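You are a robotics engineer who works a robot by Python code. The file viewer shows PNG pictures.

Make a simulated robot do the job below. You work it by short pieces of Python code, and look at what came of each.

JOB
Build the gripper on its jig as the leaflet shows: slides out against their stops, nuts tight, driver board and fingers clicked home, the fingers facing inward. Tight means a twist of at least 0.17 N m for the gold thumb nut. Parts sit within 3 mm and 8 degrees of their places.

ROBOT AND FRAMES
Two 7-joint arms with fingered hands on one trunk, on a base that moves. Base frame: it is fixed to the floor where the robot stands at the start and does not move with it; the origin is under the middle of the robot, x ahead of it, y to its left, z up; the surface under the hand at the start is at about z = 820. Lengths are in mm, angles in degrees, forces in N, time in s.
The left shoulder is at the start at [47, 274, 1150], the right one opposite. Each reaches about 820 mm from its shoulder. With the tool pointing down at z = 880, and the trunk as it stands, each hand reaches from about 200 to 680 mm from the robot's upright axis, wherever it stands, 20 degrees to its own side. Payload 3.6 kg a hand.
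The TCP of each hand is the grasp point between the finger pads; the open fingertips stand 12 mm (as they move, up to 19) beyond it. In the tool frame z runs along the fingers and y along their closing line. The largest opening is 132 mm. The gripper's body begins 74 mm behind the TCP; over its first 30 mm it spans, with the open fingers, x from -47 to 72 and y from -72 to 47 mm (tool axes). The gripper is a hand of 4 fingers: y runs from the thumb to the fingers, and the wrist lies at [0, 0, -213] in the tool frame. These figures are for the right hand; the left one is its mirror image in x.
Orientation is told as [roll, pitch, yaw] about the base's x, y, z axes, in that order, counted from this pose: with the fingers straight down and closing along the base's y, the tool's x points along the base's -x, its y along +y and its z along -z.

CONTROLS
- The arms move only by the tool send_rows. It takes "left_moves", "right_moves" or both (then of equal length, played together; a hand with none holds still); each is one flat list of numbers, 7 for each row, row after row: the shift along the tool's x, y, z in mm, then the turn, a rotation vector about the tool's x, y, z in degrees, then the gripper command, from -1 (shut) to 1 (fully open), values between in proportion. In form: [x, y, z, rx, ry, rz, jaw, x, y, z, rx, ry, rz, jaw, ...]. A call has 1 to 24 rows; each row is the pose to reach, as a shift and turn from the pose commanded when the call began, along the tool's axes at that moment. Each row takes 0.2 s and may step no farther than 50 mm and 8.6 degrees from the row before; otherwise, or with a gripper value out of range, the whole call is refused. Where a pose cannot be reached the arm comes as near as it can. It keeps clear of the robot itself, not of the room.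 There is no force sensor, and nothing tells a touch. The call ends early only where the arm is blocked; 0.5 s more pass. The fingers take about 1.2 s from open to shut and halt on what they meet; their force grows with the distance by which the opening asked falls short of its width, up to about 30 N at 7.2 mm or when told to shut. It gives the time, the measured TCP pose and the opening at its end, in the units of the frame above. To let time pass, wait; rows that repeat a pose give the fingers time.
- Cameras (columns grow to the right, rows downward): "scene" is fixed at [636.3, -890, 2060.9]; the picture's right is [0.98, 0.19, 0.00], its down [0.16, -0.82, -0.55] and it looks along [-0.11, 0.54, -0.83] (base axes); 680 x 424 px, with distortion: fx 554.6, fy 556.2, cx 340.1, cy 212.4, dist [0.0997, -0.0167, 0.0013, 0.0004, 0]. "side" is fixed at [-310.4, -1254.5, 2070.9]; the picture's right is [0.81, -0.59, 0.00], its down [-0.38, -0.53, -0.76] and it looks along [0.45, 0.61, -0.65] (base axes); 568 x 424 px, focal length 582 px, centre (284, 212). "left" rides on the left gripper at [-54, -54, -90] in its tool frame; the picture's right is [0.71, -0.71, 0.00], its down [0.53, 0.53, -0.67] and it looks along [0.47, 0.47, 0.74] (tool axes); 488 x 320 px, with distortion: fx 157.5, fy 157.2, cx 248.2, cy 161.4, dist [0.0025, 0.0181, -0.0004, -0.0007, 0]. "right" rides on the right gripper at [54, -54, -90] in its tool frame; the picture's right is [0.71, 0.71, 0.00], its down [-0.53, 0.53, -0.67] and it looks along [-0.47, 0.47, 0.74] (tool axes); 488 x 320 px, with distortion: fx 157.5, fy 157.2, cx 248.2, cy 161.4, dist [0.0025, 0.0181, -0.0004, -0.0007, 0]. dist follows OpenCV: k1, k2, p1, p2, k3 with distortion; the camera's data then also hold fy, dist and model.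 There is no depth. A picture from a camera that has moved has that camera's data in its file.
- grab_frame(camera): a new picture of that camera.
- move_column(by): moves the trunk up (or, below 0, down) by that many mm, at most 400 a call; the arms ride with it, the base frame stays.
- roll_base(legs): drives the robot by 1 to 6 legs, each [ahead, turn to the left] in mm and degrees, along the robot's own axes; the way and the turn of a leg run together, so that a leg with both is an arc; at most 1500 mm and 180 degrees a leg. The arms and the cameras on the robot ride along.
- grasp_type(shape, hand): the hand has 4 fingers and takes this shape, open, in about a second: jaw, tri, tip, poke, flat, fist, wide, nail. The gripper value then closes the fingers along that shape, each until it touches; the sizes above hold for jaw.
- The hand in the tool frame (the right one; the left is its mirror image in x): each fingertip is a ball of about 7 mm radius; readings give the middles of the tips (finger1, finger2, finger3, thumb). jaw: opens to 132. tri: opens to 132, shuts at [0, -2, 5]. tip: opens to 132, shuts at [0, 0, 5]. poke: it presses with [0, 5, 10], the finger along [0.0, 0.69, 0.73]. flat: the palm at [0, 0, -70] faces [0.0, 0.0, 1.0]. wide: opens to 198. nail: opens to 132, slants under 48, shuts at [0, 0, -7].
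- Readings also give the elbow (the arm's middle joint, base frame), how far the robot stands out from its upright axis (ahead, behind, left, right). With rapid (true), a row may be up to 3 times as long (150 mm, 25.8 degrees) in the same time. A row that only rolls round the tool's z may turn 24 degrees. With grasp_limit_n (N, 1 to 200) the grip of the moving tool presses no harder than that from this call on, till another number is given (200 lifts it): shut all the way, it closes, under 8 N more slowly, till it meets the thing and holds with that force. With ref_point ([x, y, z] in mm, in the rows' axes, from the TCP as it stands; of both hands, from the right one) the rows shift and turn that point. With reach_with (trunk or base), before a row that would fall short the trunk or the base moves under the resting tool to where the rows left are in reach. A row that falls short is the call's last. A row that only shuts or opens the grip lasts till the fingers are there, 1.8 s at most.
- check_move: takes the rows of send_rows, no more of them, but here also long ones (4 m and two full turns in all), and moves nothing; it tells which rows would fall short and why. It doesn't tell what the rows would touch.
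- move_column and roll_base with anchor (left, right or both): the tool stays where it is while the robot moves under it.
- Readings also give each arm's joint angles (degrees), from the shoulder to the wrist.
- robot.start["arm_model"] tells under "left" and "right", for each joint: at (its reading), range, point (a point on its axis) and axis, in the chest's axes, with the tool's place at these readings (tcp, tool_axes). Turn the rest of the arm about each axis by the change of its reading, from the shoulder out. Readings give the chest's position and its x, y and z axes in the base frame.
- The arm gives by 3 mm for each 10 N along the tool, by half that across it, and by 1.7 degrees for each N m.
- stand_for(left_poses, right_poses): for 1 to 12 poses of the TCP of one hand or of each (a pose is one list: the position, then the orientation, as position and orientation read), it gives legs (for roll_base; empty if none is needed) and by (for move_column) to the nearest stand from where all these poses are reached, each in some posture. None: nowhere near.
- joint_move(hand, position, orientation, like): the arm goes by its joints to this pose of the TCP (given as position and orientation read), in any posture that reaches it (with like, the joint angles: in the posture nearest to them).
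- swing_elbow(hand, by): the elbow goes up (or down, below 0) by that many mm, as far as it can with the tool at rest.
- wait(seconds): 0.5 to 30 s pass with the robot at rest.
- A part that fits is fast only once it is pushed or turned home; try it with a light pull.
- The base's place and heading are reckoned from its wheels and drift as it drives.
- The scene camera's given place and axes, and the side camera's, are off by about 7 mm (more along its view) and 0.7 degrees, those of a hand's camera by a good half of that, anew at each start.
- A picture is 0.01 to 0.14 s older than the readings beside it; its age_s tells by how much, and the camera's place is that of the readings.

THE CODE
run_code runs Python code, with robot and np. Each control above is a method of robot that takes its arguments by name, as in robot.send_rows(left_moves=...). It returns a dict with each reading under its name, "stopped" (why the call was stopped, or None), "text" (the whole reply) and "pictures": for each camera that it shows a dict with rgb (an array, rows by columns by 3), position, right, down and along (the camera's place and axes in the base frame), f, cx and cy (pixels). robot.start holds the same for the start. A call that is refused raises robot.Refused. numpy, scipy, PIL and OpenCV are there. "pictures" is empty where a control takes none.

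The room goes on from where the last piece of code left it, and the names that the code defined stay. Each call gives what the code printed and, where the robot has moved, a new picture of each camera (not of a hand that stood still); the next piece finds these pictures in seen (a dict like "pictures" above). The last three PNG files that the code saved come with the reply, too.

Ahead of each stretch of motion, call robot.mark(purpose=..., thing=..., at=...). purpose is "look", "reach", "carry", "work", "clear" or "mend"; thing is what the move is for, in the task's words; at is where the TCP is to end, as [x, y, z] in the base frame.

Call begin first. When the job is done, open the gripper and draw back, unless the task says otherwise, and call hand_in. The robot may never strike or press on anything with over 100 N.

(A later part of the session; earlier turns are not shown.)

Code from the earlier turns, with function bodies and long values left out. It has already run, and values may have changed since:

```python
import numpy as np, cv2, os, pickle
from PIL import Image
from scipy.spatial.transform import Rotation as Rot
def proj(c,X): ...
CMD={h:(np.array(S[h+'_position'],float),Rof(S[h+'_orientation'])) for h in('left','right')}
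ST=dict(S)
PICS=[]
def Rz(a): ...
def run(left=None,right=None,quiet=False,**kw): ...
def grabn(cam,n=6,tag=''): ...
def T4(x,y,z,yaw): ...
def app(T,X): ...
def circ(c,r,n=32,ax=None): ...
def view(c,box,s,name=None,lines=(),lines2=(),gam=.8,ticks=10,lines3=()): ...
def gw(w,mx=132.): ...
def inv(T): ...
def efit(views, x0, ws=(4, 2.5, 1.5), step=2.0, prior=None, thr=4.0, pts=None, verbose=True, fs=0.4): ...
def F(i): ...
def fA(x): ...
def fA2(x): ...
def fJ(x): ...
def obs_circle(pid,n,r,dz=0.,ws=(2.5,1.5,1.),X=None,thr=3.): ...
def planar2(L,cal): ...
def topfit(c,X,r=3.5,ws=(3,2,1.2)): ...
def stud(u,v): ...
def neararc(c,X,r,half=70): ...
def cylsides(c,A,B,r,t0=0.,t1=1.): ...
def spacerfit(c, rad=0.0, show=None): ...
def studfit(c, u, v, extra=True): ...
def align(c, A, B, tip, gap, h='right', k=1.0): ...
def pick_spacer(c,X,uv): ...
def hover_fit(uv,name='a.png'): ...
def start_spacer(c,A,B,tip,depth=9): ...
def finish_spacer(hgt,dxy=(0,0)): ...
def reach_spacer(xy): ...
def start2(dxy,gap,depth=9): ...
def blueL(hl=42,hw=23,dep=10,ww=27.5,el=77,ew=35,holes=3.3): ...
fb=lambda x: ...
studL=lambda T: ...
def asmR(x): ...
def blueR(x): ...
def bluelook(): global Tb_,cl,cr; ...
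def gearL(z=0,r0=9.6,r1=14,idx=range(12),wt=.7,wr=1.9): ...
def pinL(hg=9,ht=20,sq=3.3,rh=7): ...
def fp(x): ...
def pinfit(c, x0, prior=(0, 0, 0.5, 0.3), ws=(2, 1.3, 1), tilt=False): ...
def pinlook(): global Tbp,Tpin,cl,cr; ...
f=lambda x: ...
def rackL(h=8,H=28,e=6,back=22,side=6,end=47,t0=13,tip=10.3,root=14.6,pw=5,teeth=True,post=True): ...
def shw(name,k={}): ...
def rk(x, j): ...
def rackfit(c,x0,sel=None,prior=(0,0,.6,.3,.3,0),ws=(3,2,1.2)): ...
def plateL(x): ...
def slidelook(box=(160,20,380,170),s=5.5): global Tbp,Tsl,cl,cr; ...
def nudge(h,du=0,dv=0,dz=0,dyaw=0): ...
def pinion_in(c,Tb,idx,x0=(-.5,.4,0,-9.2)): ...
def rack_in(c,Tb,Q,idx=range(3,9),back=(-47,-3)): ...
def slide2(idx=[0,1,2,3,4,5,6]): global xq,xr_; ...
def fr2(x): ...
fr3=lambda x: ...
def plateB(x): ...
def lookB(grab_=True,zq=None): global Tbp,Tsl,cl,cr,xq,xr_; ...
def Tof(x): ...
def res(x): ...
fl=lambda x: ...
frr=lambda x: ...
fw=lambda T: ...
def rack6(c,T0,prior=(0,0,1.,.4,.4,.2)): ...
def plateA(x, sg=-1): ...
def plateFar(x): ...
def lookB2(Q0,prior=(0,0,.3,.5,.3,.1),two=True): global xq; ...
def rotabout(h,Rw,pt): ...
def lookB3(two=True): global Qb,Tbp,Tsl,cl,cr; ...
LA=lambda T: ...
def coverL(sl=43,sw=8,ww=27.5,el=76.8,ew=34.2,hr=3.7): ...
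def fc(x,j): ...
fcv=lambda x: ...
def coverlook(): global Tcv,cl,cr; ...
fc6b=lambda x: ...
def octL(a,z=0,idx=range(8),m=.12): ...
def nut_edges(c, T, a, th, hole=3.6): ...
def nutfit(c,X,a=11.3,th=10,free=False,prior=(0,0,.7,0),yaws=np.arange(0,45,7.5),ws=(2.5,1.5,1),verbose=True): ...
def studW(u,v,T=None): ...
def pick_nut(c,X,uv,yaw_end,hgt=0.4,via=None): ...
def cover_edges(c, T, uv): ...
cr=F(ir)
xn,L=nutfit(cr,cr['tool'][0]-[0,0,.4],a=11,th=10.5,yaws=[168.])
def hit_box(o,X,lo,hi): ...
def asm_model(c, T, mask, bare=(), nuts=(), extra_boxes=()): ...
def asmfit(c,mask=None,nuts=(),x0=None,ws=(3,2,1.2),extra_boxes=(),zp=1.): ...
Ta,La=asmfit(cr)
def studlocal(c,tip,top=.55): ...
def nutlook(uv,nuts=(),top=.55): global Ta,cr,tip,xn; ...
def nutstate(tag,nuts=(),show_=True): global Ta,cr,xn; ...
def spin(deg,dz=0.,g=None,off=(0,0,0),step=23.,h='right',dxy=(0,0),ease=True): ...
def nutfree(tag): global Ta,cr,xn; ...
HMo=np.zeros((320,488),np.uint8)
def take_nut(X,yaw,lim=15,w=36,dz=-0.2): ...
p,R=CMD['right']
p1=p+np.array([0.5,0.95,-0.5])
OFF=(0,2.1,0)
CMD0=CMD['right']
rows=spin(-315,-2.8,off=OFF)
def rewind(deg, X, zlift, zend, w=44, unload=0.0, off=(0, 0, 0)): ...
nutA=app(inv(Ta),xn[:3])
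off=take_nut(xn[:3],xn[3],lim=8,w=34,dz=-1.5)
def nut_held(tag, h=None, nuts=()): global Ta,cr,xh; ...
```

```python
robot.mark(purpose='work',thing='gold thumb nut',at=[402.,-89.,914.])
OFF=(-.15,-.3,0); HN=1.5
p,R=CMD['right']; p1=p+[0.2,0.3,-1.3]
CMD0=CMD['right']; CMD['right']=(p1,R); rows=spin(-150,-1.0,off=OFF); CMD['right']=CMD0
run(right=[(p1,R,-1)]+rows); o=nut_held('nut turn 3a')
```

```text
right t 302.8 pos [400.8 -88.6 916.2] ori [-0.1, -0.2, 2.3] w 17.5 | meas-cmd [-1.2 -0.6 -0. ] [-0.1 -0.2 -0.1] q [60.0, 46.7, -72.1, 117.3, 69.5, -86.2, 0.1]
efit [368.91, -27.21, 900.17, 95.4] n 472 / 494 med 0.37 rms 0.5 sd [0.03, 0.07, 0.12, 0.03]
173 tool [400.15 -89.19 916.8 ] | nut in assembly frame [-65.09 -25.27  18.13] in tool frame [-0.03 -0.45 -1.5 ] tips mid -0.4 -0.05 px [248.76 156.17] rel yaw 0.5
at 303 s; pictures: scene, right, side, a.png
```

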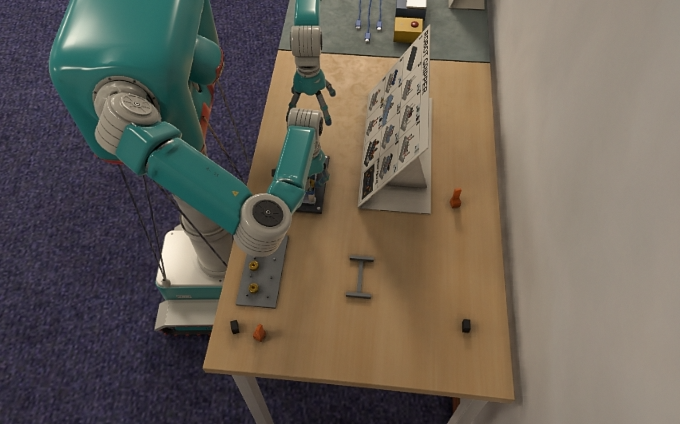

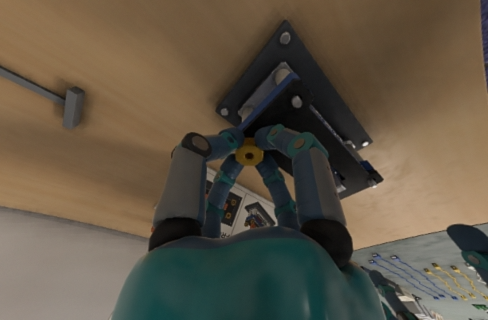

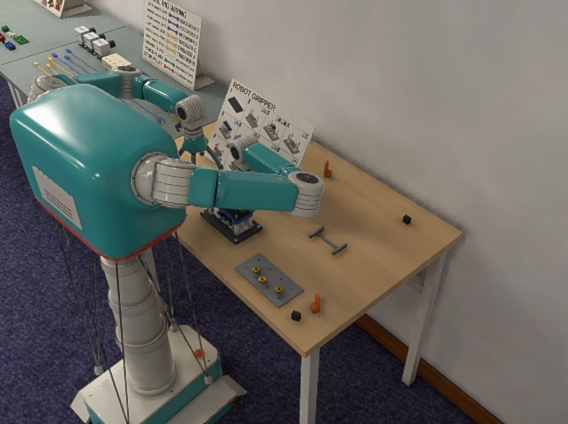

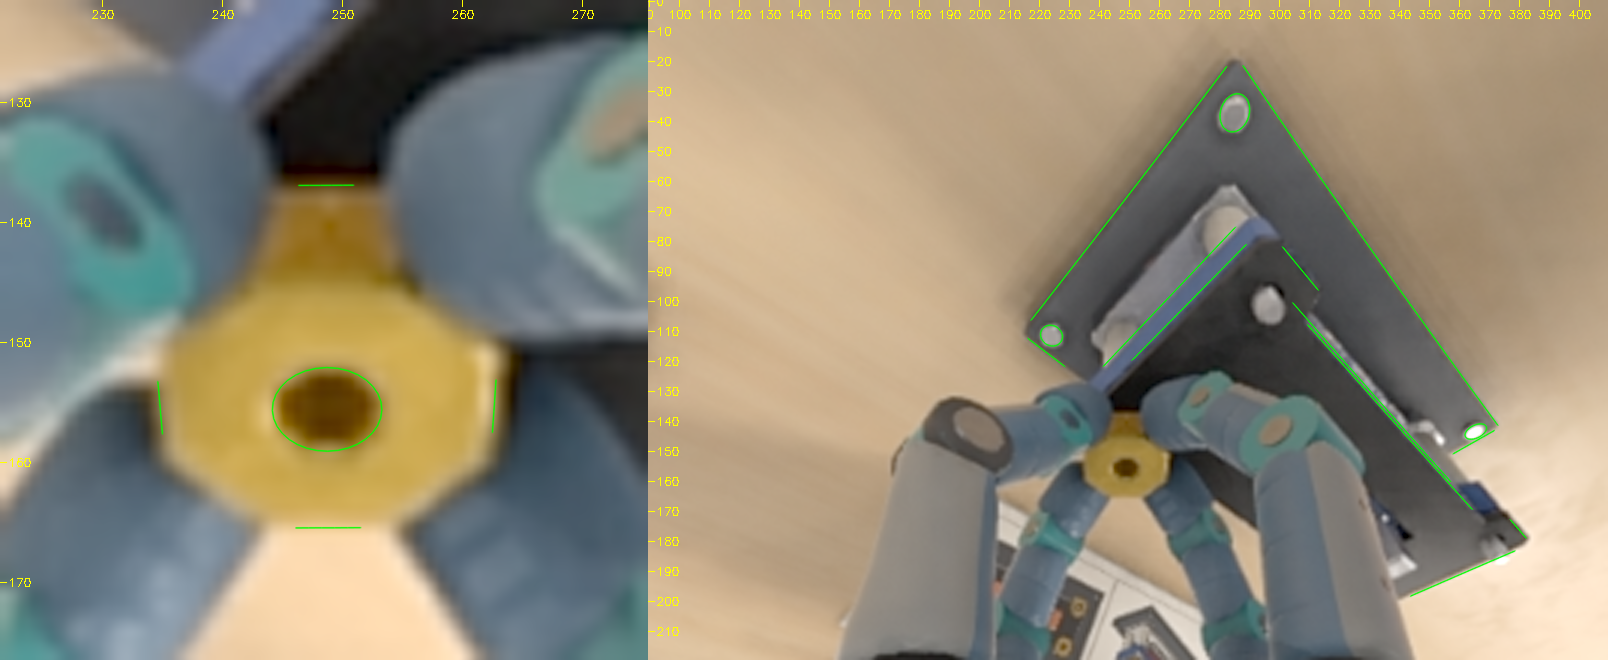

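```python
run(right=spin(-165,-0.9,off=OFF)); o=nut_held('nut turn 3b')
rewind(315,(401.9,-88.9),923.,917.,unload=1.)
nutfree('nut free')
```

```text
right t 305.2 pos [402.7 -88.  915.2] ori [0.1, 0.2, -162.7] w 17.5 | meas-cmd [ 0.3  0.5 -0.1] [-0.  -0.2 -0.1] q [42.1, 37.0, -50.4, 116.4, 58.0, -104.9, 155.6]
efit [371.01, -24.7, 900.77, 95.28] n 172 / 183 med 0.08 rms 0.22 sd [0.06, 0.2, 0.12, 0.07]
174 tool [401.83 -87.99 915.42] | nut in assembly frame [-65.85 -24.55  16.15] in tool frame [-0.29 -0.08 -1.5 ] tips mid -0.4 -0.05 px [248.86 156.61] rel yaw 0.1
Traceback (most recent call last):
  File "code168", line 2, in <module>
    rewind(315,(401.9,-88.9),923.,917.,unload=1.)
    ~~~~~~^^^^^^^^^^^^^^^^^^^^^^^^^^^^^^^^^^^^^^^
  File "code165", line 10, in rewind
    run(right=rows)
    ~~~^^^^^^^^^^^^
  File "code7", line 63, in run
    r=robot.send_rows(**a,**kw); upd(r)
Refused: row 1 steps farther than a row can; nothing moved
at 306 s; pictures: scene, right, side, a.png
```

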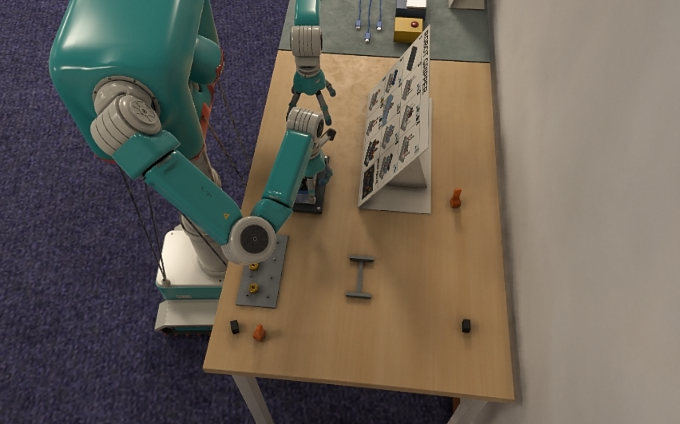

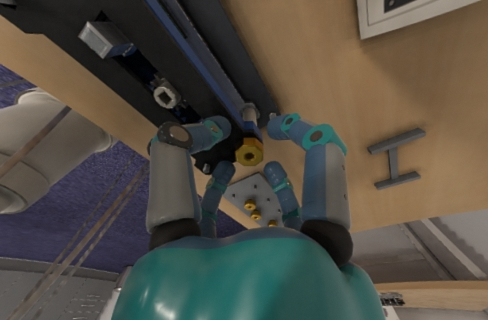

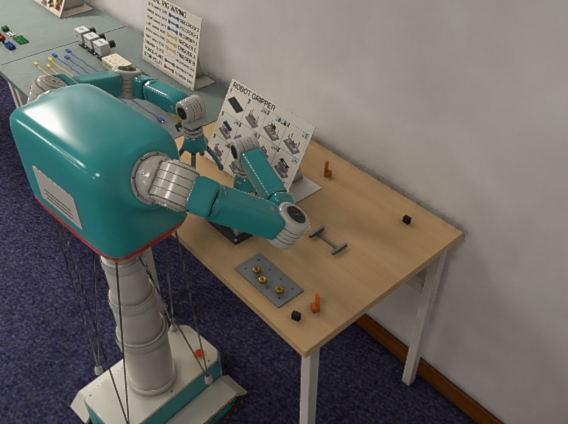

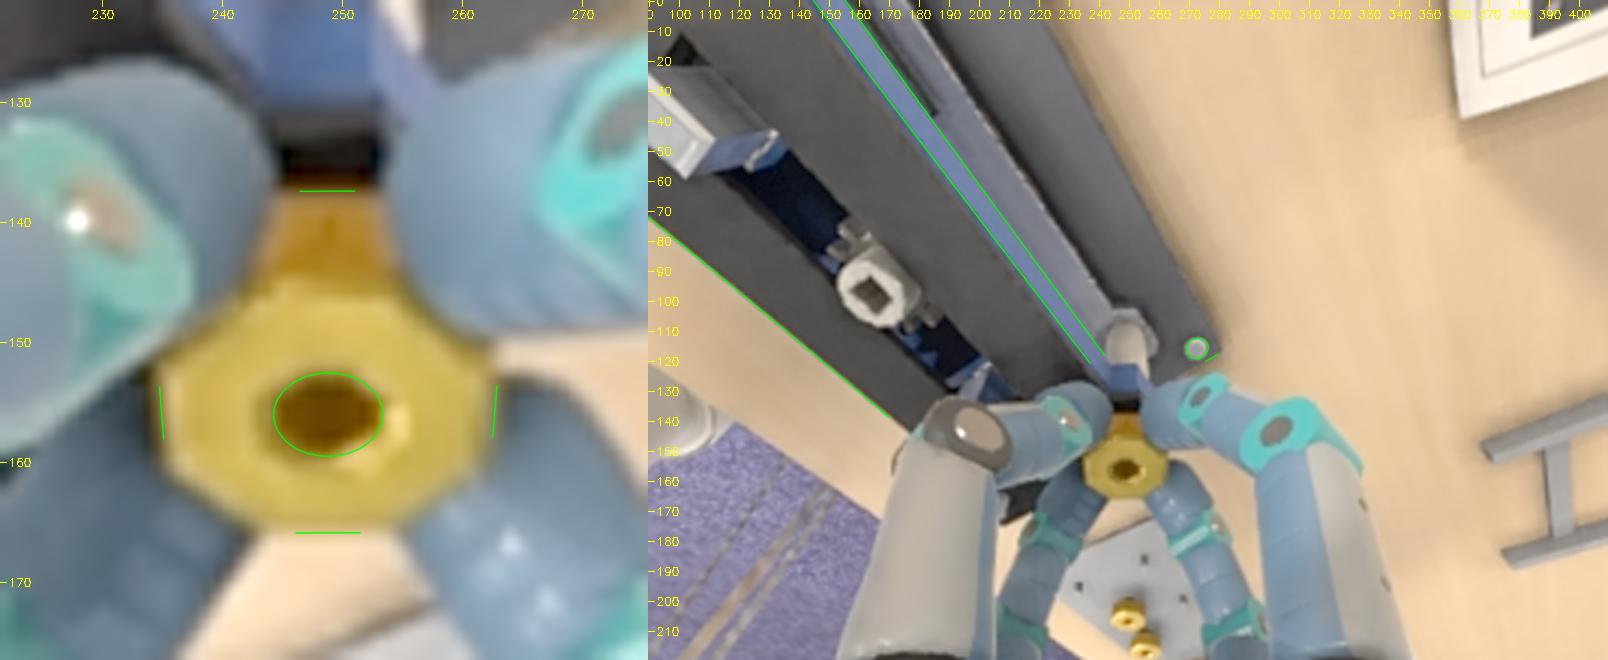

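```python
def backspin(deg,X,zlift,zend,w=44):
    p,R=CMD['right']; n=int(np.ceil(abs(deg)/23.))+1; wt=np.ones(n); wt[0]=wt[-1]=.5; s=np.cumsum(wt)/wt.sum(); rows=[]
    for k,a in enumerate(s):
        z=min(zlift,p[2]+1.85*(k+1),zend+1.85*(n-1-k))
        rows.append((np.array([p[0]+(X[0]-p[0])*a,p[1]+(X[1]-p[1])*a,z]),Rz(deg*a)@R,gw(w)))
    run(right=rows)
def rewind(deg,X,zlift,zend,w=44,unload=0.):
    p,R=CMD['right']; rows=[]
    if unload: p=p+[0,0,unload]; rows.append((p,R,-1))
    run(right=rows+[(p,R,gw(w))],quiet=True); backspin(deg,X,zlift,zend,w)
backspin(315,(401.9,-88.9),922.5,917.,w=38)
nutfree('nut free'); print(ST['right_fingertips'])
```

```text
right t 309.8 pos [402.3 -88.5 915.6] ori [0.1, 0.1, 152.5] w 37.4 | meas-cmd [ 0.4  0.4 -1.4] [-0.1 -0.   0.1] q [73.5, 48.6, -88.1, 117.2, 75.4, -73.5, -146.1]
efit [371.17, -26.55, 899.67, 95.61] n 348 / 358 med 0.15 rms 0.32 sd [0.05, 0.08, 0.08, 0.03]
nut [402.22 -88.48 917.38  18.02] yaw mod 45 18.0 err 0.11
175 tool [401.56 -89.08 916.  ] yaw 152.5 | in assembly frame: tool [-65.2  -24.14  16.32] nut [-64.67 -24.85  17.7 ]
[[25.8, 0.2, 6.2], [0.2, 25.8, 5.8], [-24.9, 0.4, 4.5], [0.5, -26.7, 4.4]]
at 310 s; pictures: scene, right, side, a.png
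```

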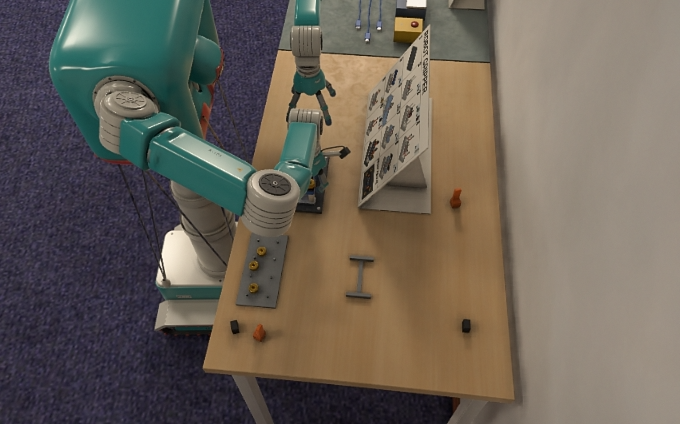

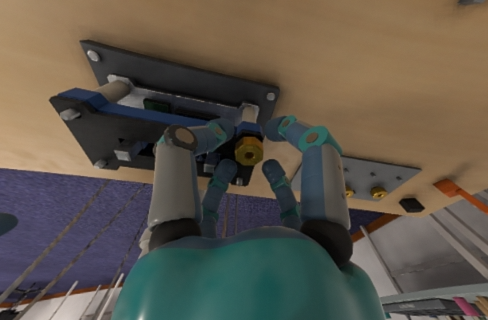

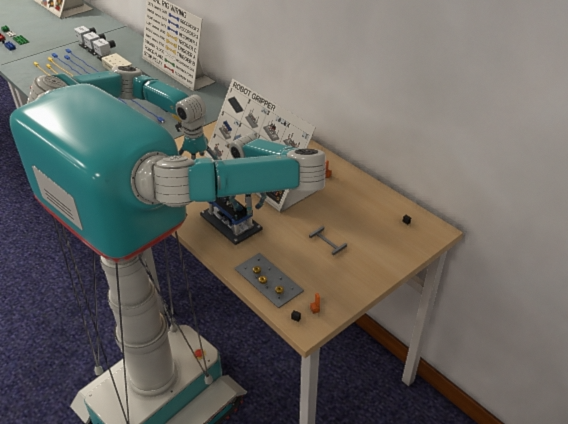

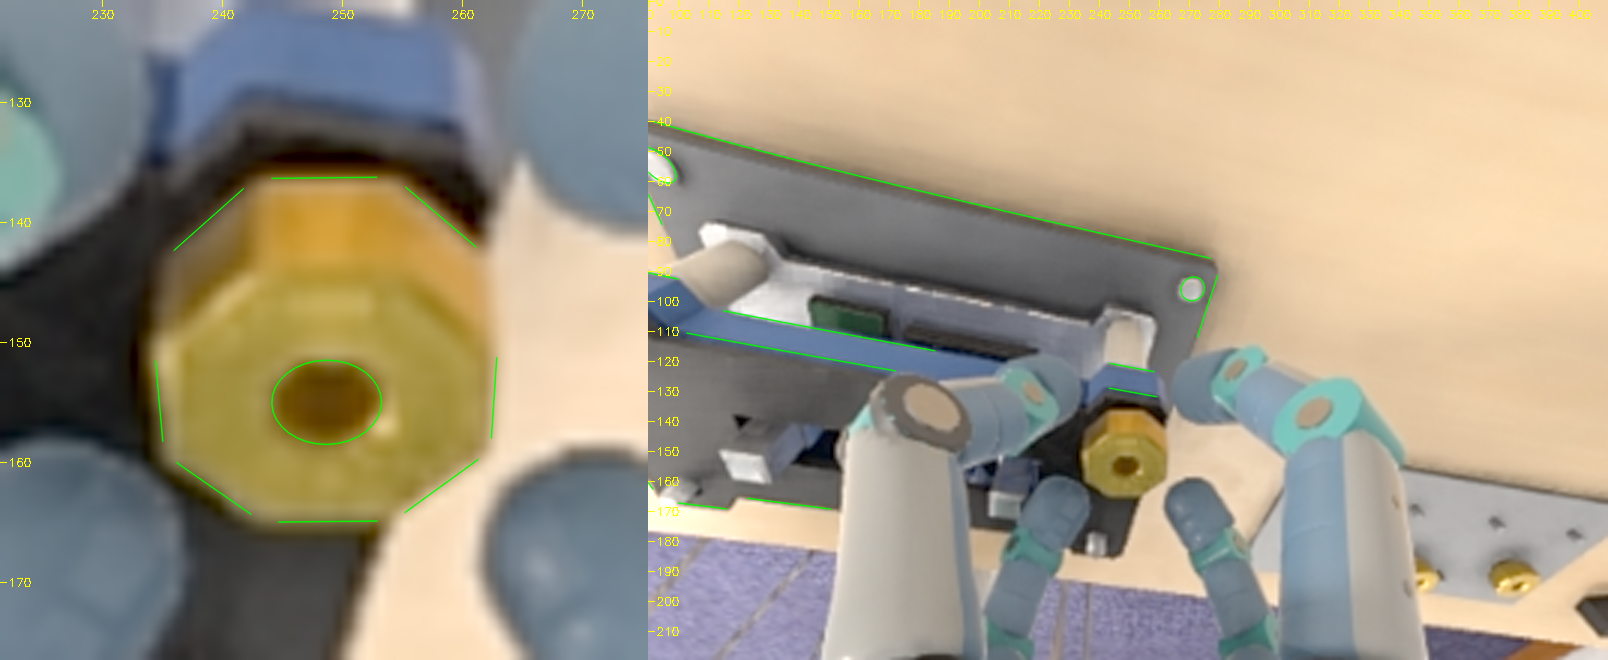

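```python
import inspect
robot.mark(purpose='work',thing='gold thumb nut',at=[402.2,-88.5,914.])
o=take_nut(xn[:3],xn[3],lim=8,w=34,dz=-1.3); print(o)
run(right=spin(-315,-1.7,off=OFF)); print(ST['right_fingertips'])
nutstate('nut1 after stroke')
```

```text
shift [0.66 0.6  0.08] turn 0.5
right t 311.3 pos [402.6 -89.2 915.3] ori [0.3, 0.1, 153.0] w 19.1 | meas-cmd [ 0.  -0.9 -1.8] [-0.3  0.   0. ] q [73.5, 48.6, -88.2, 116.9, 75.4, -73.4, -146.7]
[[15.3, -0.1, 5.0], [1.0, 16.2, 5.5], [-16.4, -0.1, 5.7], [0.4, -16.8, 5.7]]
[-0.55 -0.3   0.  ]
right t 314.9 pos [403.6 -89.  913.8] ori [0.1, 0.1, -162.4] w 18.8 | meas-cmd [ 0.8 -0.8 -1.6] [-0.1 -0.1 -0.4] q [43.8, 38.2, -52.4, 116.3, 59.5, -103.1, 156.2]
[[15.3, -0.1, 5.0], [1.0, 16.2, 5.5], [-16.6, 0.2, 5.2], [-0.2, -15.4, 5.0]]
nut [ 401.77  -90.18  915.46 -161.05] yaw mod 45 18.9 err 0.41
efit [371.29, -26.06, 900.88, 95.29] n 162 / 174 med 0.18 rms 0.28 sd [0.06, 0.22, 0.12, 0.07]
176 tool [402.73 -89.64 914.4 ] yaw -162.4 | in assembly frame: tool [-66.21 -25.44  13.52] nut [-66.66 -24.44  14.58] px [248.42 156.99]
[[15.3, -0.1, 5.0], [1.0, 16.2, 5.5], [-16.6, 0.2, 5.2], [-0.2, -15.4, 5.0]]
at 315 s; pictures: scene, right, side, a.png
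```

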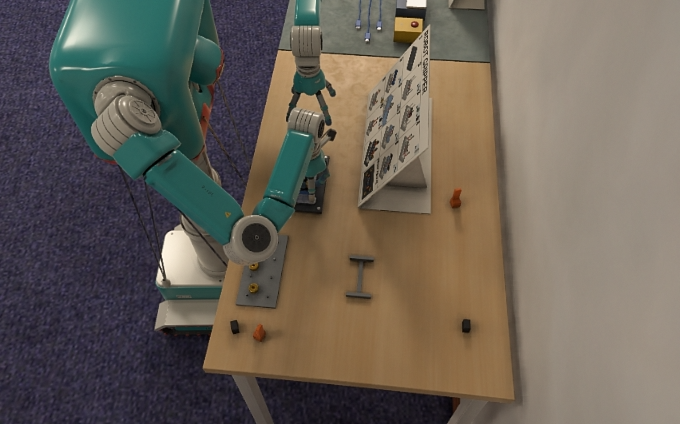

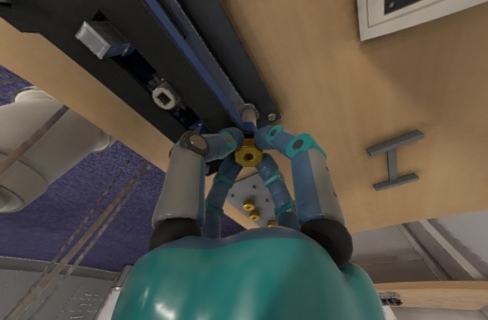

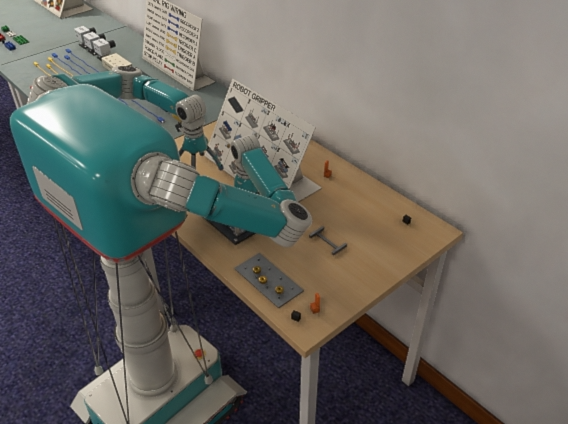

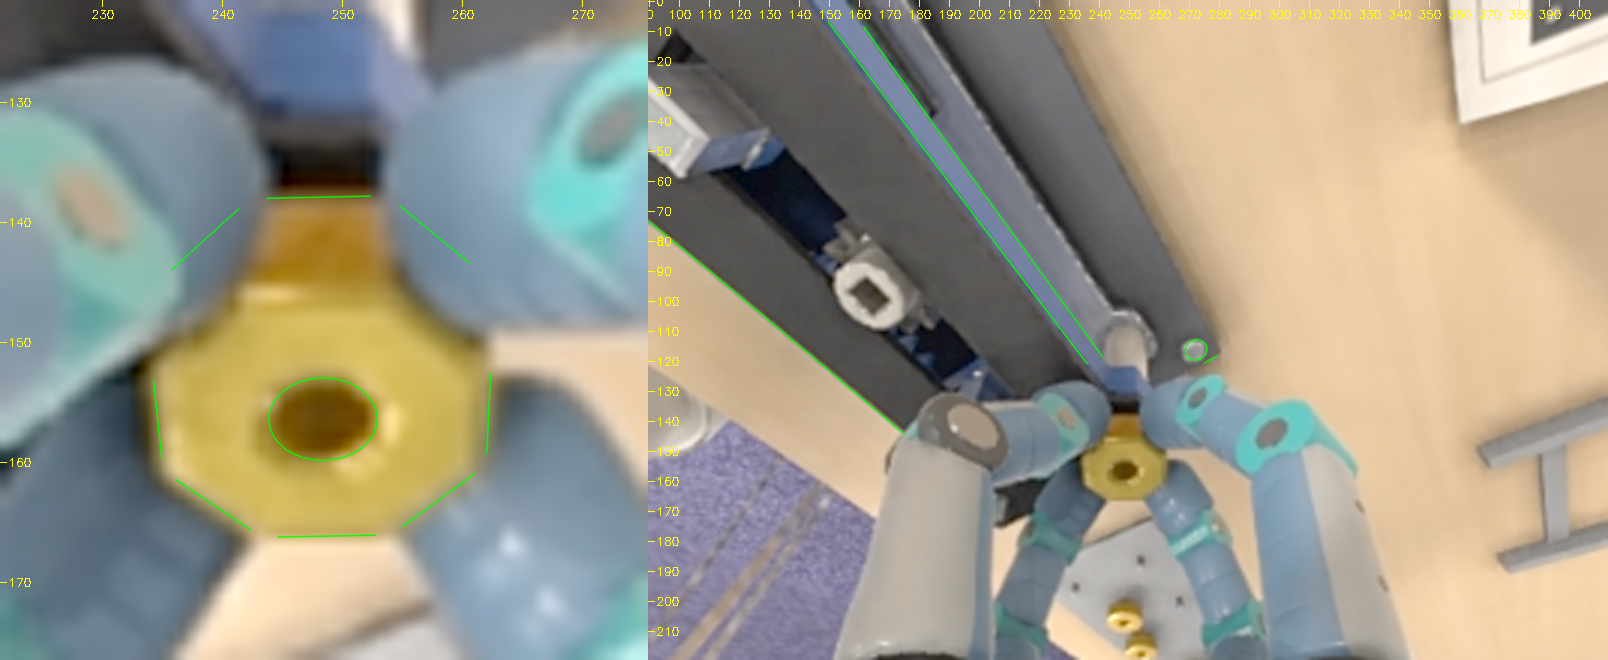

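```python
rewind(315,(402.3,-88.5),922.5,916.,w=44,unload=0)
nutfree('nut1 free')
```

```text
right t 319.6 pos [401.8 -87.8 915.6] ori [0.2, 0.1, 153.0] w 44.4 | meas-cmd [-0.5  0.7 -0.4] [-0.2  0.   0. ] q [72.6, 48.3, -87.4, 116.9, 74.9, -74.0, -146.8]
efit [371.24, -26.26, 900.07, 95.37] n 336 / 346 med 0.31 rms 0.4 sd [0.06, 0.11, 0.12, 0.03]
nut [401.42 -88.47 917.3   17.95] yaw mod 45 18.0 err 0.1
177 tool [401.21 -87.3  915.19] yaw 153.0 | in assembly frame: tool [-63.58 -24.12  15.13] nut [-64.76 -24.22  17.23]
at 320 s; pictures: scene, right, side, a.png
```

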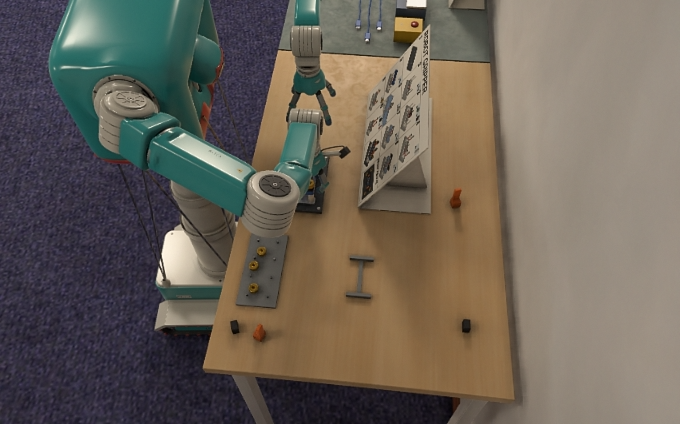

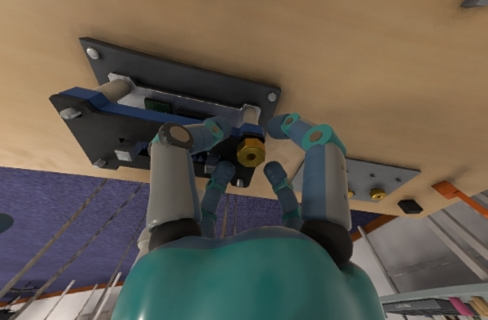

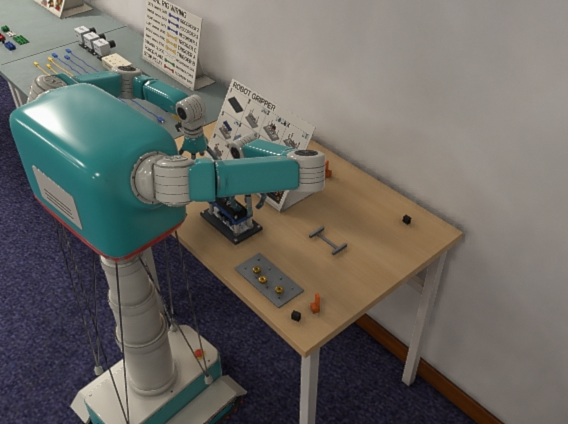

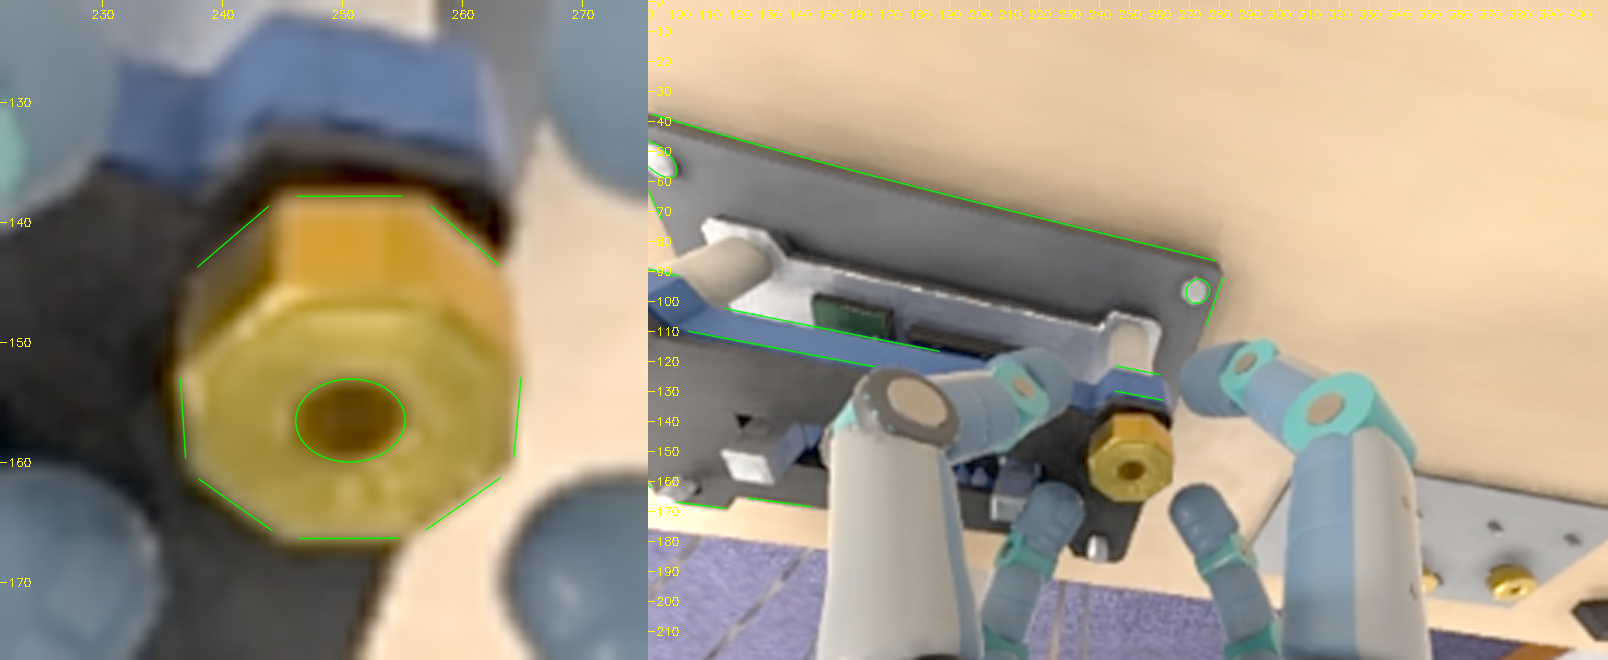

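```python
for i in range(160,len(PICS)): print(i,PICS[i].get('tag'),PICS[i].get('name'),F(i)['tool'][0].round(1) if 'tool' in F(i) else None, round(np.degrees(np.arctan2(-F(i)['tool'][1][1,0],-F(i)['tool'][1][0,0])),1) if 'tool' in F(i) else None)
def hgt(i,uv=(-65,-25),mask=None):
    c=F(i); T,L=asmfit(c,mask=HMo if mask is None else mask); x,Ln=nutfit(c,c['tool'][0]+[0,0,.5],a=11,th=10.5,prior=(0,0,.15,0),verbose=False)
    n=app(inv(T),x[:3]); o=app(inv(T),np.array(c['position'])); d=n-o; t=((np.array(uv)-o[:2])@d[:2])/(d[:2]@d[:2]); q=o+t*d
    print(i,'nut',n.round(2),'on axis',q.round(2),'yaw',round(x[3]%45,1)); return c,T,x
A_=[hgt(i) for i in (175,177)]
ims=[]
for c,T,x in A_:
    q=proj(c,[app(T,[-65,-25,8])])[0]; ims.append(view(c,(q[0]-28,q[1]-30,q[0]+28,q[1]+28),12,gam=.5,lines=[app(T,l) for l in [circ([-65,-25,0],7)]]))
Image.fromarray(np.hstack([a[:690,:660] for a in ims])).save('a.png')
```

```text
160 nut hover None [ 308.1 -216.   856.3] 167.2
161 nut over stud None [398.1 -89.7 928.2] 167.0
162 nut over stud None [403.2 -89.6 924.2] 167.0
163 nut on stud None [402.7 -89.9 920.6] 167.0
164 nut half turn None [402.6 -88.7 918.2] 6.9
165 nut turn 1 None [403.  -90.2 916.9] -155.0
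166 nut None [355.9 135.1 954.4] 140.3
167 nut free None [402.5 -90.3 917.1] 160.1
168 nut free None [402.5 -90.4 917.3] 160.0
169 nut regripped None [401.9 -88.8 919.9] 151.8
170 nut turn 2 None [401.3 -86.4 918.7] -163.4
171 nut free None [401.6 -88.3 917.4] 151.9
172 nut regripped None [401.4 -89.1 917.1] 152.2
173 nut turn 3a None [400.1 -89.2 916.8] 2.3
174 nut turn 3b None [401.8 -88.  915.4] -162.8
175 nut free None [401.6 -89.1 916. ] 152.5
176 nut1 after stroke None [402.7 -89.6 914.4] -162.4
177 nut1 free None [401.2 -87.3 915.2] 153.0
efit [371.17, -26.55, 899.67, 95.61] n 348 / 358 med 0.15 rms 0.32 sd [0.05, 0.08, 0.08, 0.03]
175 nut [-64.67 -24.87  17.72] on axis [-64.65 -24.92  17.79] yaw 18.1
efit [371.24, -26.26, 900.07, 95.37] n 336 / 346 med 0.31 rms 0.4 sd [0.06, 0.11, 0.12, 0.03]
177 nut [-64.74 -24.35  17.37] on axis [-64.6  -24.9   18.02] yaw 18.0
at 320 s; pictures: a.png
```

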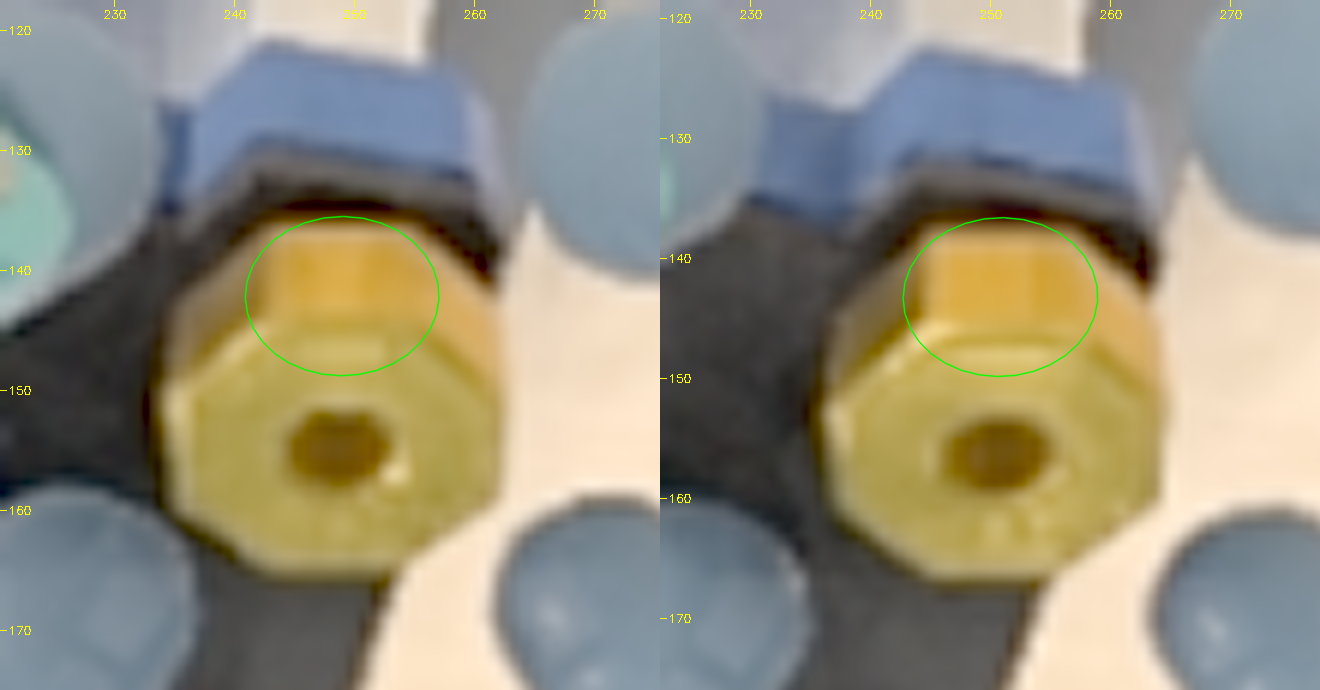

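```python
def hgt2(i,uv=(-65,-25),mask=None,x0=None):
    c=F(i); T,L=asmfit(c,mask=HMo if mask is None else mask,x0=x0); yw=np.degrees(np.arctan2(T[1][1,0],T[1][0,0]))
    T,L=asmfit(c,mask=HMo if mask is None else mask,x0=[*T[0],yw],ws=(2,1.5,1.),zp=.2)
    s_=app(T,[*uv,18.]); x,Ln=nutfit(c,s_,a=11,th=10.5,prior=(0,0,.15,0),verbose=False)
    n=app(inv(T),x[:3]); o=app(inv(T),np.array(c['position'])); d=n-o; t=((np.array(uv)-o[:2])@d[:2])/(d[:2]@d[:2]); q=o+t*d
    print(i,'nut',n.round(2),'on axis',q.round(2),'yaw',round(x[3]%45,1)); return c,T,x,L,Ln
A_=[hgt2(i) for i in (167,171,175,177)]
ims=[]
for c,T,x,L,Ln in A_:
    q=proj(c,[app(T,[-65,-25,8])])[0]; ims.append(view(c,(q[0]-25,q[1]-45,q[0]+25,q[1]+28),9,gam=.5,lines=L,lines2=Ln))
Image.fromarray(np.hstack([a[:650,:440] for a in ims])).save('a.png')
```

```text
efit [370.7, -26.88, 900.19, 95.42] n 310 / 370 med 0.15 rms 0.37 sd [0.05, 0.08, 0.09, 0.03]
efit [370.67, -26.91, 900.21, 95.41] n 303 / 370 med 0.13 rms 0.3 sd [0.05, 0.08, 0.09, 0.03]
167 nut [-64.81 -25.35  19.21] on axis [-64.94 -24.98  18.75] yaw 17.9
efit [370.03, -26.71, 899.6, 95.41] n 346 / 350 med 0.16 rms 0.32 sd [0.05, 0.08, 0.09, 0.03]
efit [370.03, -26.73, 899.6, 95.41] n 345 / 350 med 0.13 rms 0.32 sd [0.05, 0.08, 0.09, 0.03]
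171 nut [-64.95 -24.73  19.15] on axis [-64.89 -24.98  19.45] yaw 17.0
efit [371.17, -26.55, 899.67, 95.61] n 348 / 358 med 0.15 rms 0.32 sd [0.05, 0.08, 0.08, 0.03]
efit [371.16, -26.52, 899.64, 95.6] n 345 / 358 med 0.13 rms 0.3 sd [0.05, 0.08, 0.08, 0.03]
175 nut [-64.69 -24.89  17.78] on axis [-64.68 -24.93  17.83] yaw 18.0
efit [371.24, -26.26, 900.07, 95.37] n 336 / 346 med 0.31 rms 0.4 sd [0.06, 0.11, 0.12, 0.03]
efit [371.27, -26.3, 900.11, 95.4] n 343 / 358 med 0.32 rms 0.38 sd [0.06, 0.11, 0.11, 0.03]
177 nut [-64.72 -24.23  17.27] on axis [-64.55 -24.89  18.06] yaw 17.9
at 320 s; pictures: a.png
```

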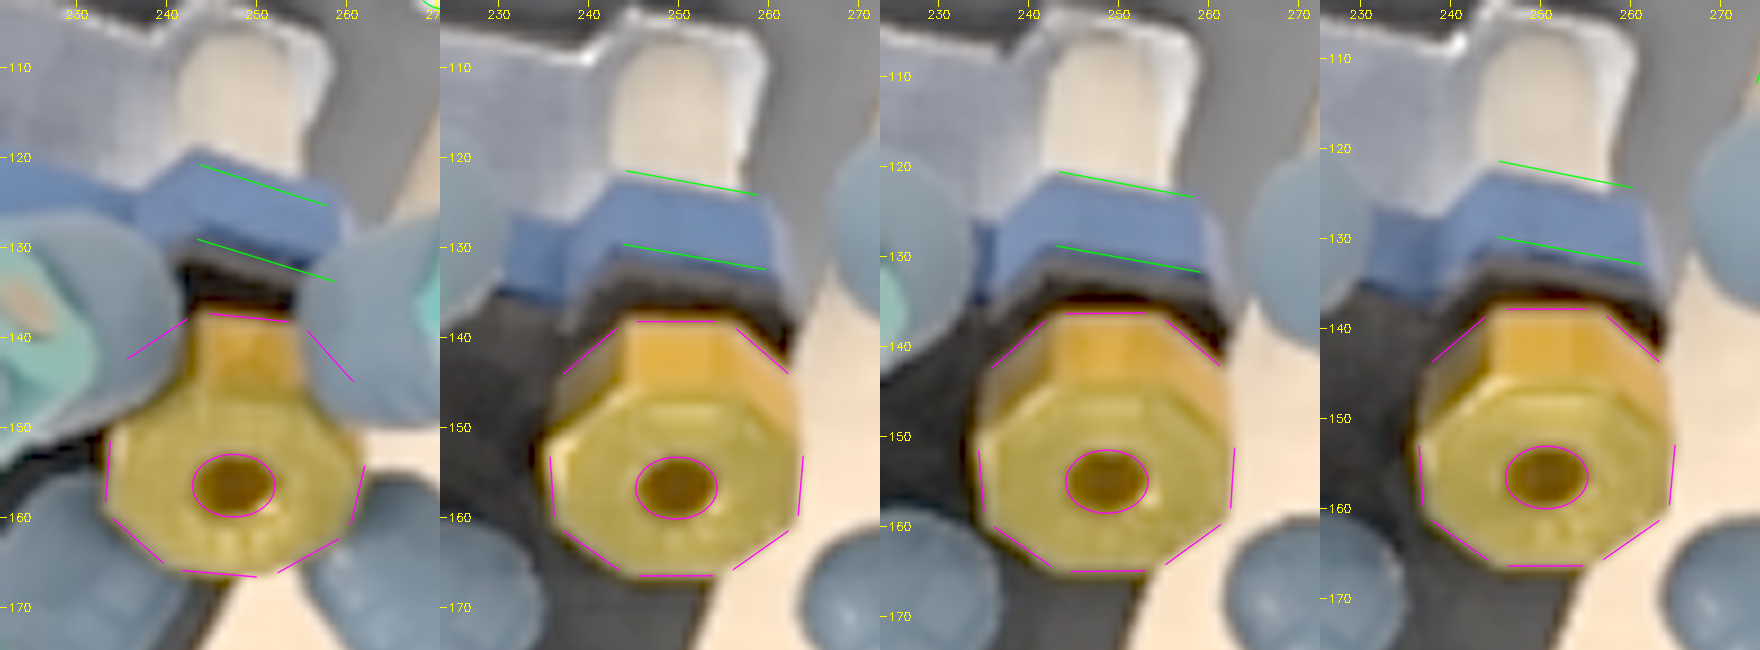

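```python
def hloc(i,uv=(-65,-25),T=None,verbose=True):
    c=F(i)
    if T is None: T,L=asmfit(c,mask=HMo)
    o=np.array(c['position']); s_=app(T,[*uv,18.]); x,Ln=nutfit(c,s_,a=11,th=10.5,prior=(0,0,.15,0),verbose=False)
    return c,T,x
for c,T,x,L,Ln in A_:
    # profile in the vertical plane through the stud along v
    for u in (-65,):
        pr=[]
        zs=np.arange(-24,26,.1)
        for du in np.linspace(-3,3,7):
            P=app(T,np.c_[np.full_like(zs,u+du),np.full_like(zs,-33.),zs]); q=proj(c,P).astype(np.float32)
            pr.append(cv2.remap(c['f32'],q[None,:,0],q[None,:,1],cv2.INTER_CUBIC)[0])
        pr=np.mean(pr,0); g=np.linalg.norm(np.gradient(cv2.GaussianBlur(pr,(1,0),0,sigmaY=2) if False else pr,axis=0),axis=1)
        from scipy.ndimage import gaussian_filter1d as gf
        g=np.linalg.norm(gf(pr,3,axis=0,order=1),axis=1)
        pk=[k for k in range(1,len(g)-1) if g[k]>g[k-1] and g[k]>=g[k+1] and g[k]>.6]
        print([(round(zs[k],1),round(float(g[k]),1)) for k in pk])
```

```text
[(np.float64(-23.6), 0.7), (np.float64(-10.9), 1.5), (np.float64(-6.8), 0.7), (np.float64(-3.6), 1.3), (np.float64(3.4), 2.9), (np.float64(16.5), 1.2), (np.float64(24.2), 1.7)]
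[(np.float64(-21.3), 2.9), (np.float64(-6.9), 1.5), (np.float64(-1.4), 1.0), (np.float64(4.5), 3.7), (np.float64(15.0), 0.9), (np.float64(17.2), 1.5), (np.float64(19.4), 0.8), (np.float64(24.8), 1.9)]
[(np.float64(-21.8), 3.0), (np.float64(-7.7), 1.6), (np.float64(-1.9), 1.4), (np.float64(2.6), 3.9), (np.float64(13.0), 0.9), (np.float64(15.9), 1.0), (np.float64(23.2), 2.7)]
[(np.float64(-20.3), 3.1), (np.float64(-6.1), 2.1), (np.float64(-1.3), 1.4), (np.float64(2.9), 3.3), (np.float64(14.4), 0.8), (np.float64(16.3), 1.6), (np.float64(18.5), 0.8), (np.float64(23.4), 2.0)]
at 320 s; pictures: none, as the robot has not moved
```

```python
def fit6asm(i,which='all',T0=None):
    c=F(i); T,L=asmfit(c,mask=HMo)
    M=asm_model(c,T,HMo)
    if which=='base': M=[l for l in M if l[:,2].mean()<-60]
    if which=='top': M=[l for l in M if l[:,2].mean()>-60]
    def TT(x): return (T[0]+x[:3],Rot.from_rotvec(x[3:6],degrees=True).as_matrix()@T[1])
    x=efit([(c,lambda x:[app(TT(x),l) for l in M])],np.zeros(6),ws=(2.5,1.5,1),step=1.5,prior=np.array([.3,.3,.3,1,1,1]))
    return c,TT(x)
from scipy.ndimage import gaussian_filter1d as gf
def prof(c,T,u=-65,v=-33,thr=.7):
    pr=[]; zs=np.arange(-75,28,.1)
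    for du in np.linspace(-2.5,2.5,7):
        P=app(T,np.c_[np.full_like(zs,u+du),np.full_like(zs,v),zs]); q=proj(c,P).astype(np.float32)
        pr.append(cv2.remap(c['f32'],q[None,:,0],q[None,:,1],cv2.INTER_CUBIC)[0])
    g=np.linalg.norm(gf(np.mean(pr,0),3,axis=0,order=1),axis=1)
    return [(round(float(zs[k]),1),round(float(g[k]),1)) for k in range(1,len(g)-1) if g[k]>g[k-1] and g[k]>=g[k+1] and g[k]>thr]
ims=[]
for i in (171,175,177):
    c,T=fit6asm(i,'base'); print(i,prof(c,T,thr=.5))
    ims.append(view(c,(60,20,300,200),3.5,gam=.6,lines=[app(T,l) for l in asm_model(c,T,HMo)]))
Image.fromarray(np.hstack(ims[1:])).save('a.png')
```

```text
efit [370.03, -26.71, 899.6, 95.41] n 346 / 350 med 0.16 rms 0.32 sd [0.05, 0.08, 0.09, 0.03]
efit [-0.75, 1.13, 0.22, -0.61, -0.72, 0.21] n 184 / 188 med 0.12 rms 0.22 sd [0.62, 0.74, 0.58, 0.47, 0.47, 0.13]
171 [(-64.5, 2.8), (-60.6, 1.6), (-56.6, 0.9), (-23.0, 2.7), (-8.7, 1.3), (-3.2, 1.0), (2.8, 3.9), (13.0, 0.9), (15.2, 1.6), (17.4, 1.0), (22.7, 2.4), (27.3, 0.7)]
efit [371.17, -26.55, 899.67, 95.61] n 348 / 358 med 0.15 rms 0.32 sd [0.05, 0.08, 0.08, 0.03]
efit [-0.52, 0.74, -0.02, -0.37, -0.41, 0.06] n 183 / 188 med 0.12 rms 0.2 sd [0.52, 0.64, 0.48, 0.39, 0.4, 0.11]
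175 [(-65.7, 2.9), (-61.9, 1.7), (-56.8, 0.8), (-23.0, 3.2), (-8.9, 1.7), (-3.4, 1.5), (1.6, 4.1), (11.9, 0.9), (14.7, 1.1), (17.0, 0.7), (19.8, 0.6), (21.8, 3.4), (26.3, 1.2)]
efit [371.24, -26.26, 900.07, 95.37] n 336 / 346 med 0.31 rms 0.4 sd [0.06, 0.11, 0.12, 0.03]
efit [-0.65, 1.84, -0.03, -0.74, -0.63, 0.18] n 184 / 188 med 0.12 rms 0.2 sd [0.58, 0.78, 0.55, 0.48, 0.44, 0.13]
177 [(-63.1, 3.0), (-59.3, 1.9), (-55.0, 0.9), (-21.9, 3.0), (-7.8, 1.9), (-5.5, 0.6), (-2.7, 1.4), (1.9, 3.4), (14.9, 1.6), (17.0, 1.0), (21.7, 2.7), (27.5, 1.1)]
at 320 s; pictures: a.png
```

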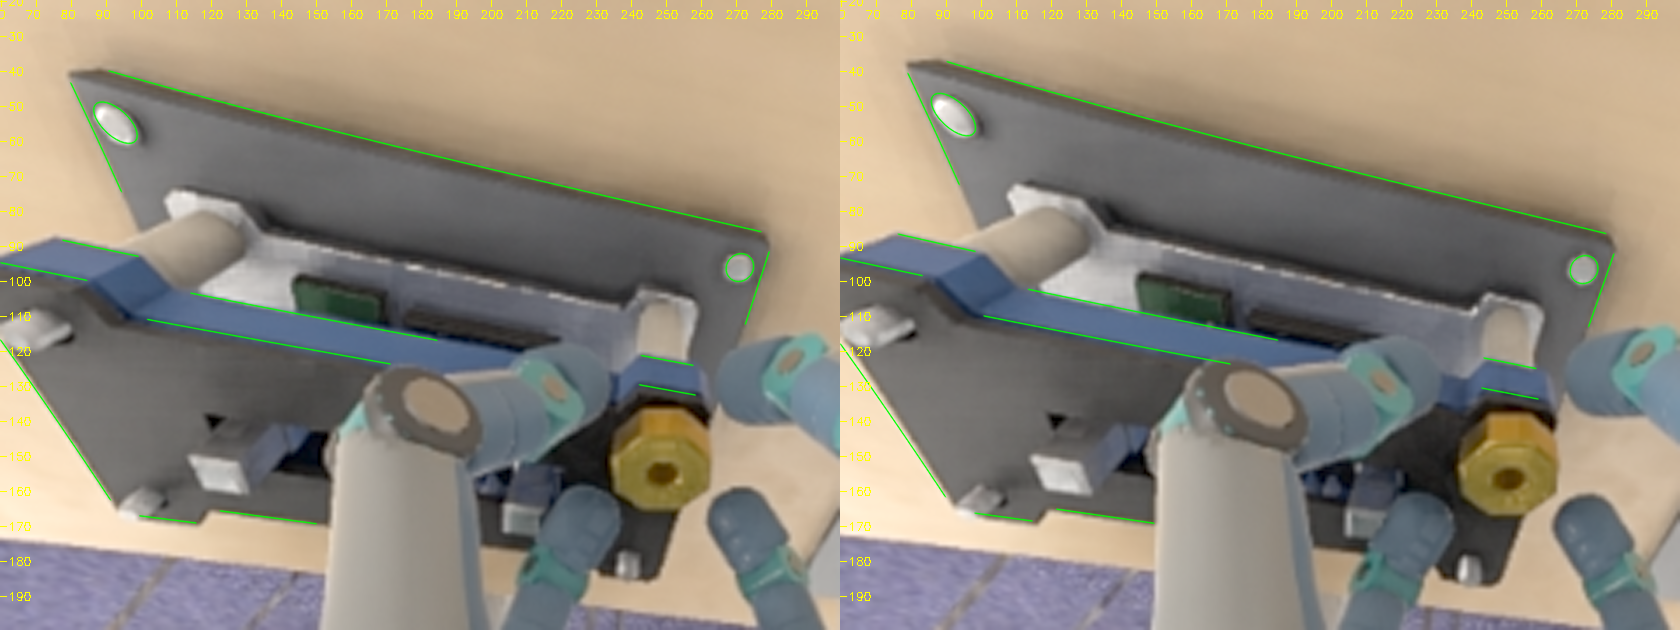

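```python
def onz_ray(c,X,z):
    o=np.array(c['position']); d=np.asarray(X)-o; return o+d*(z-o[2])/d[2]
X=onz_ray(cr,xn[:3],916.4); print(X)
robot.mark(purpose='work',thing='gold thumb nut',at=[401.,-88.6,914.])
o=take_nut(X,xn[3],lim=8,w=34,dz=-1.3); print(o)
run(right=spin(-315,-1.1,off=OFF)); print(ST['right_fingertips'])
nutstate('nut1 after stroke 5')
```

```text
[400.69323464 -88.72750891 916.4       ]
shift [-0.51 -1.43 -0.09] turn -0.0
right t 321.7 pos [401.1 -90.4 915.3] ori [0.3, 0.0, 152.8] w 20.1 | meas-cmd [-0.7 -0.5 -0.6] [-0.3  0.1 -0.2] q [72.5, 48.7, -87.4, 117.0, 74.9, -73.9, -146.8]
[[14.0, 0.2, 4.5], [0.5, 15.6, 5.6], [-16.5, -0.2, 5.2], [0.1, -14.6, 4.5]]
[-1.25  0.5   0.  ]
right t 325.1 pos [402.  -88.7 914.5] ori [-0.2, 0.0, -162.1] w 20.2 | meas-cmd [-0.   1.1 -0.3] [ 0.2  0.1 -0.1] q [42.0, 37.5, -50.7, 116.3, 58.1, -104.1, 154.7]
[[14.0, 0.2, 4.5], [-0.2, 14.9, 5.2], [-16.5, -0.2, 5.2], [0.1, -14.6, 4.5]]
nut [ 400.76  -90.01  915.49 -160.97] yaw mod 45 19.0 err 0.47
efit [370.57, -24.96, 900.98, 95.03] n 163 / 179 med 0.07 rms 0.17 sd [0.06, 0.19, 0.12, 0.06]
178 tool [402.08 -89.74 914.45] yaw -162.1 | in assembly frame: tool [-67.29 -25.71  13.47] nut [-67.44 -24.37  14.51] px [247.86 156.88]
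[[14.0, 0.2, 4.5], [-0.2, 14.9, 5.2], [-16.5, -0.2, 5.2], [0.1, -14.6, 4.5]]
at 325 s; pictures: scene, right, side, a.png
```

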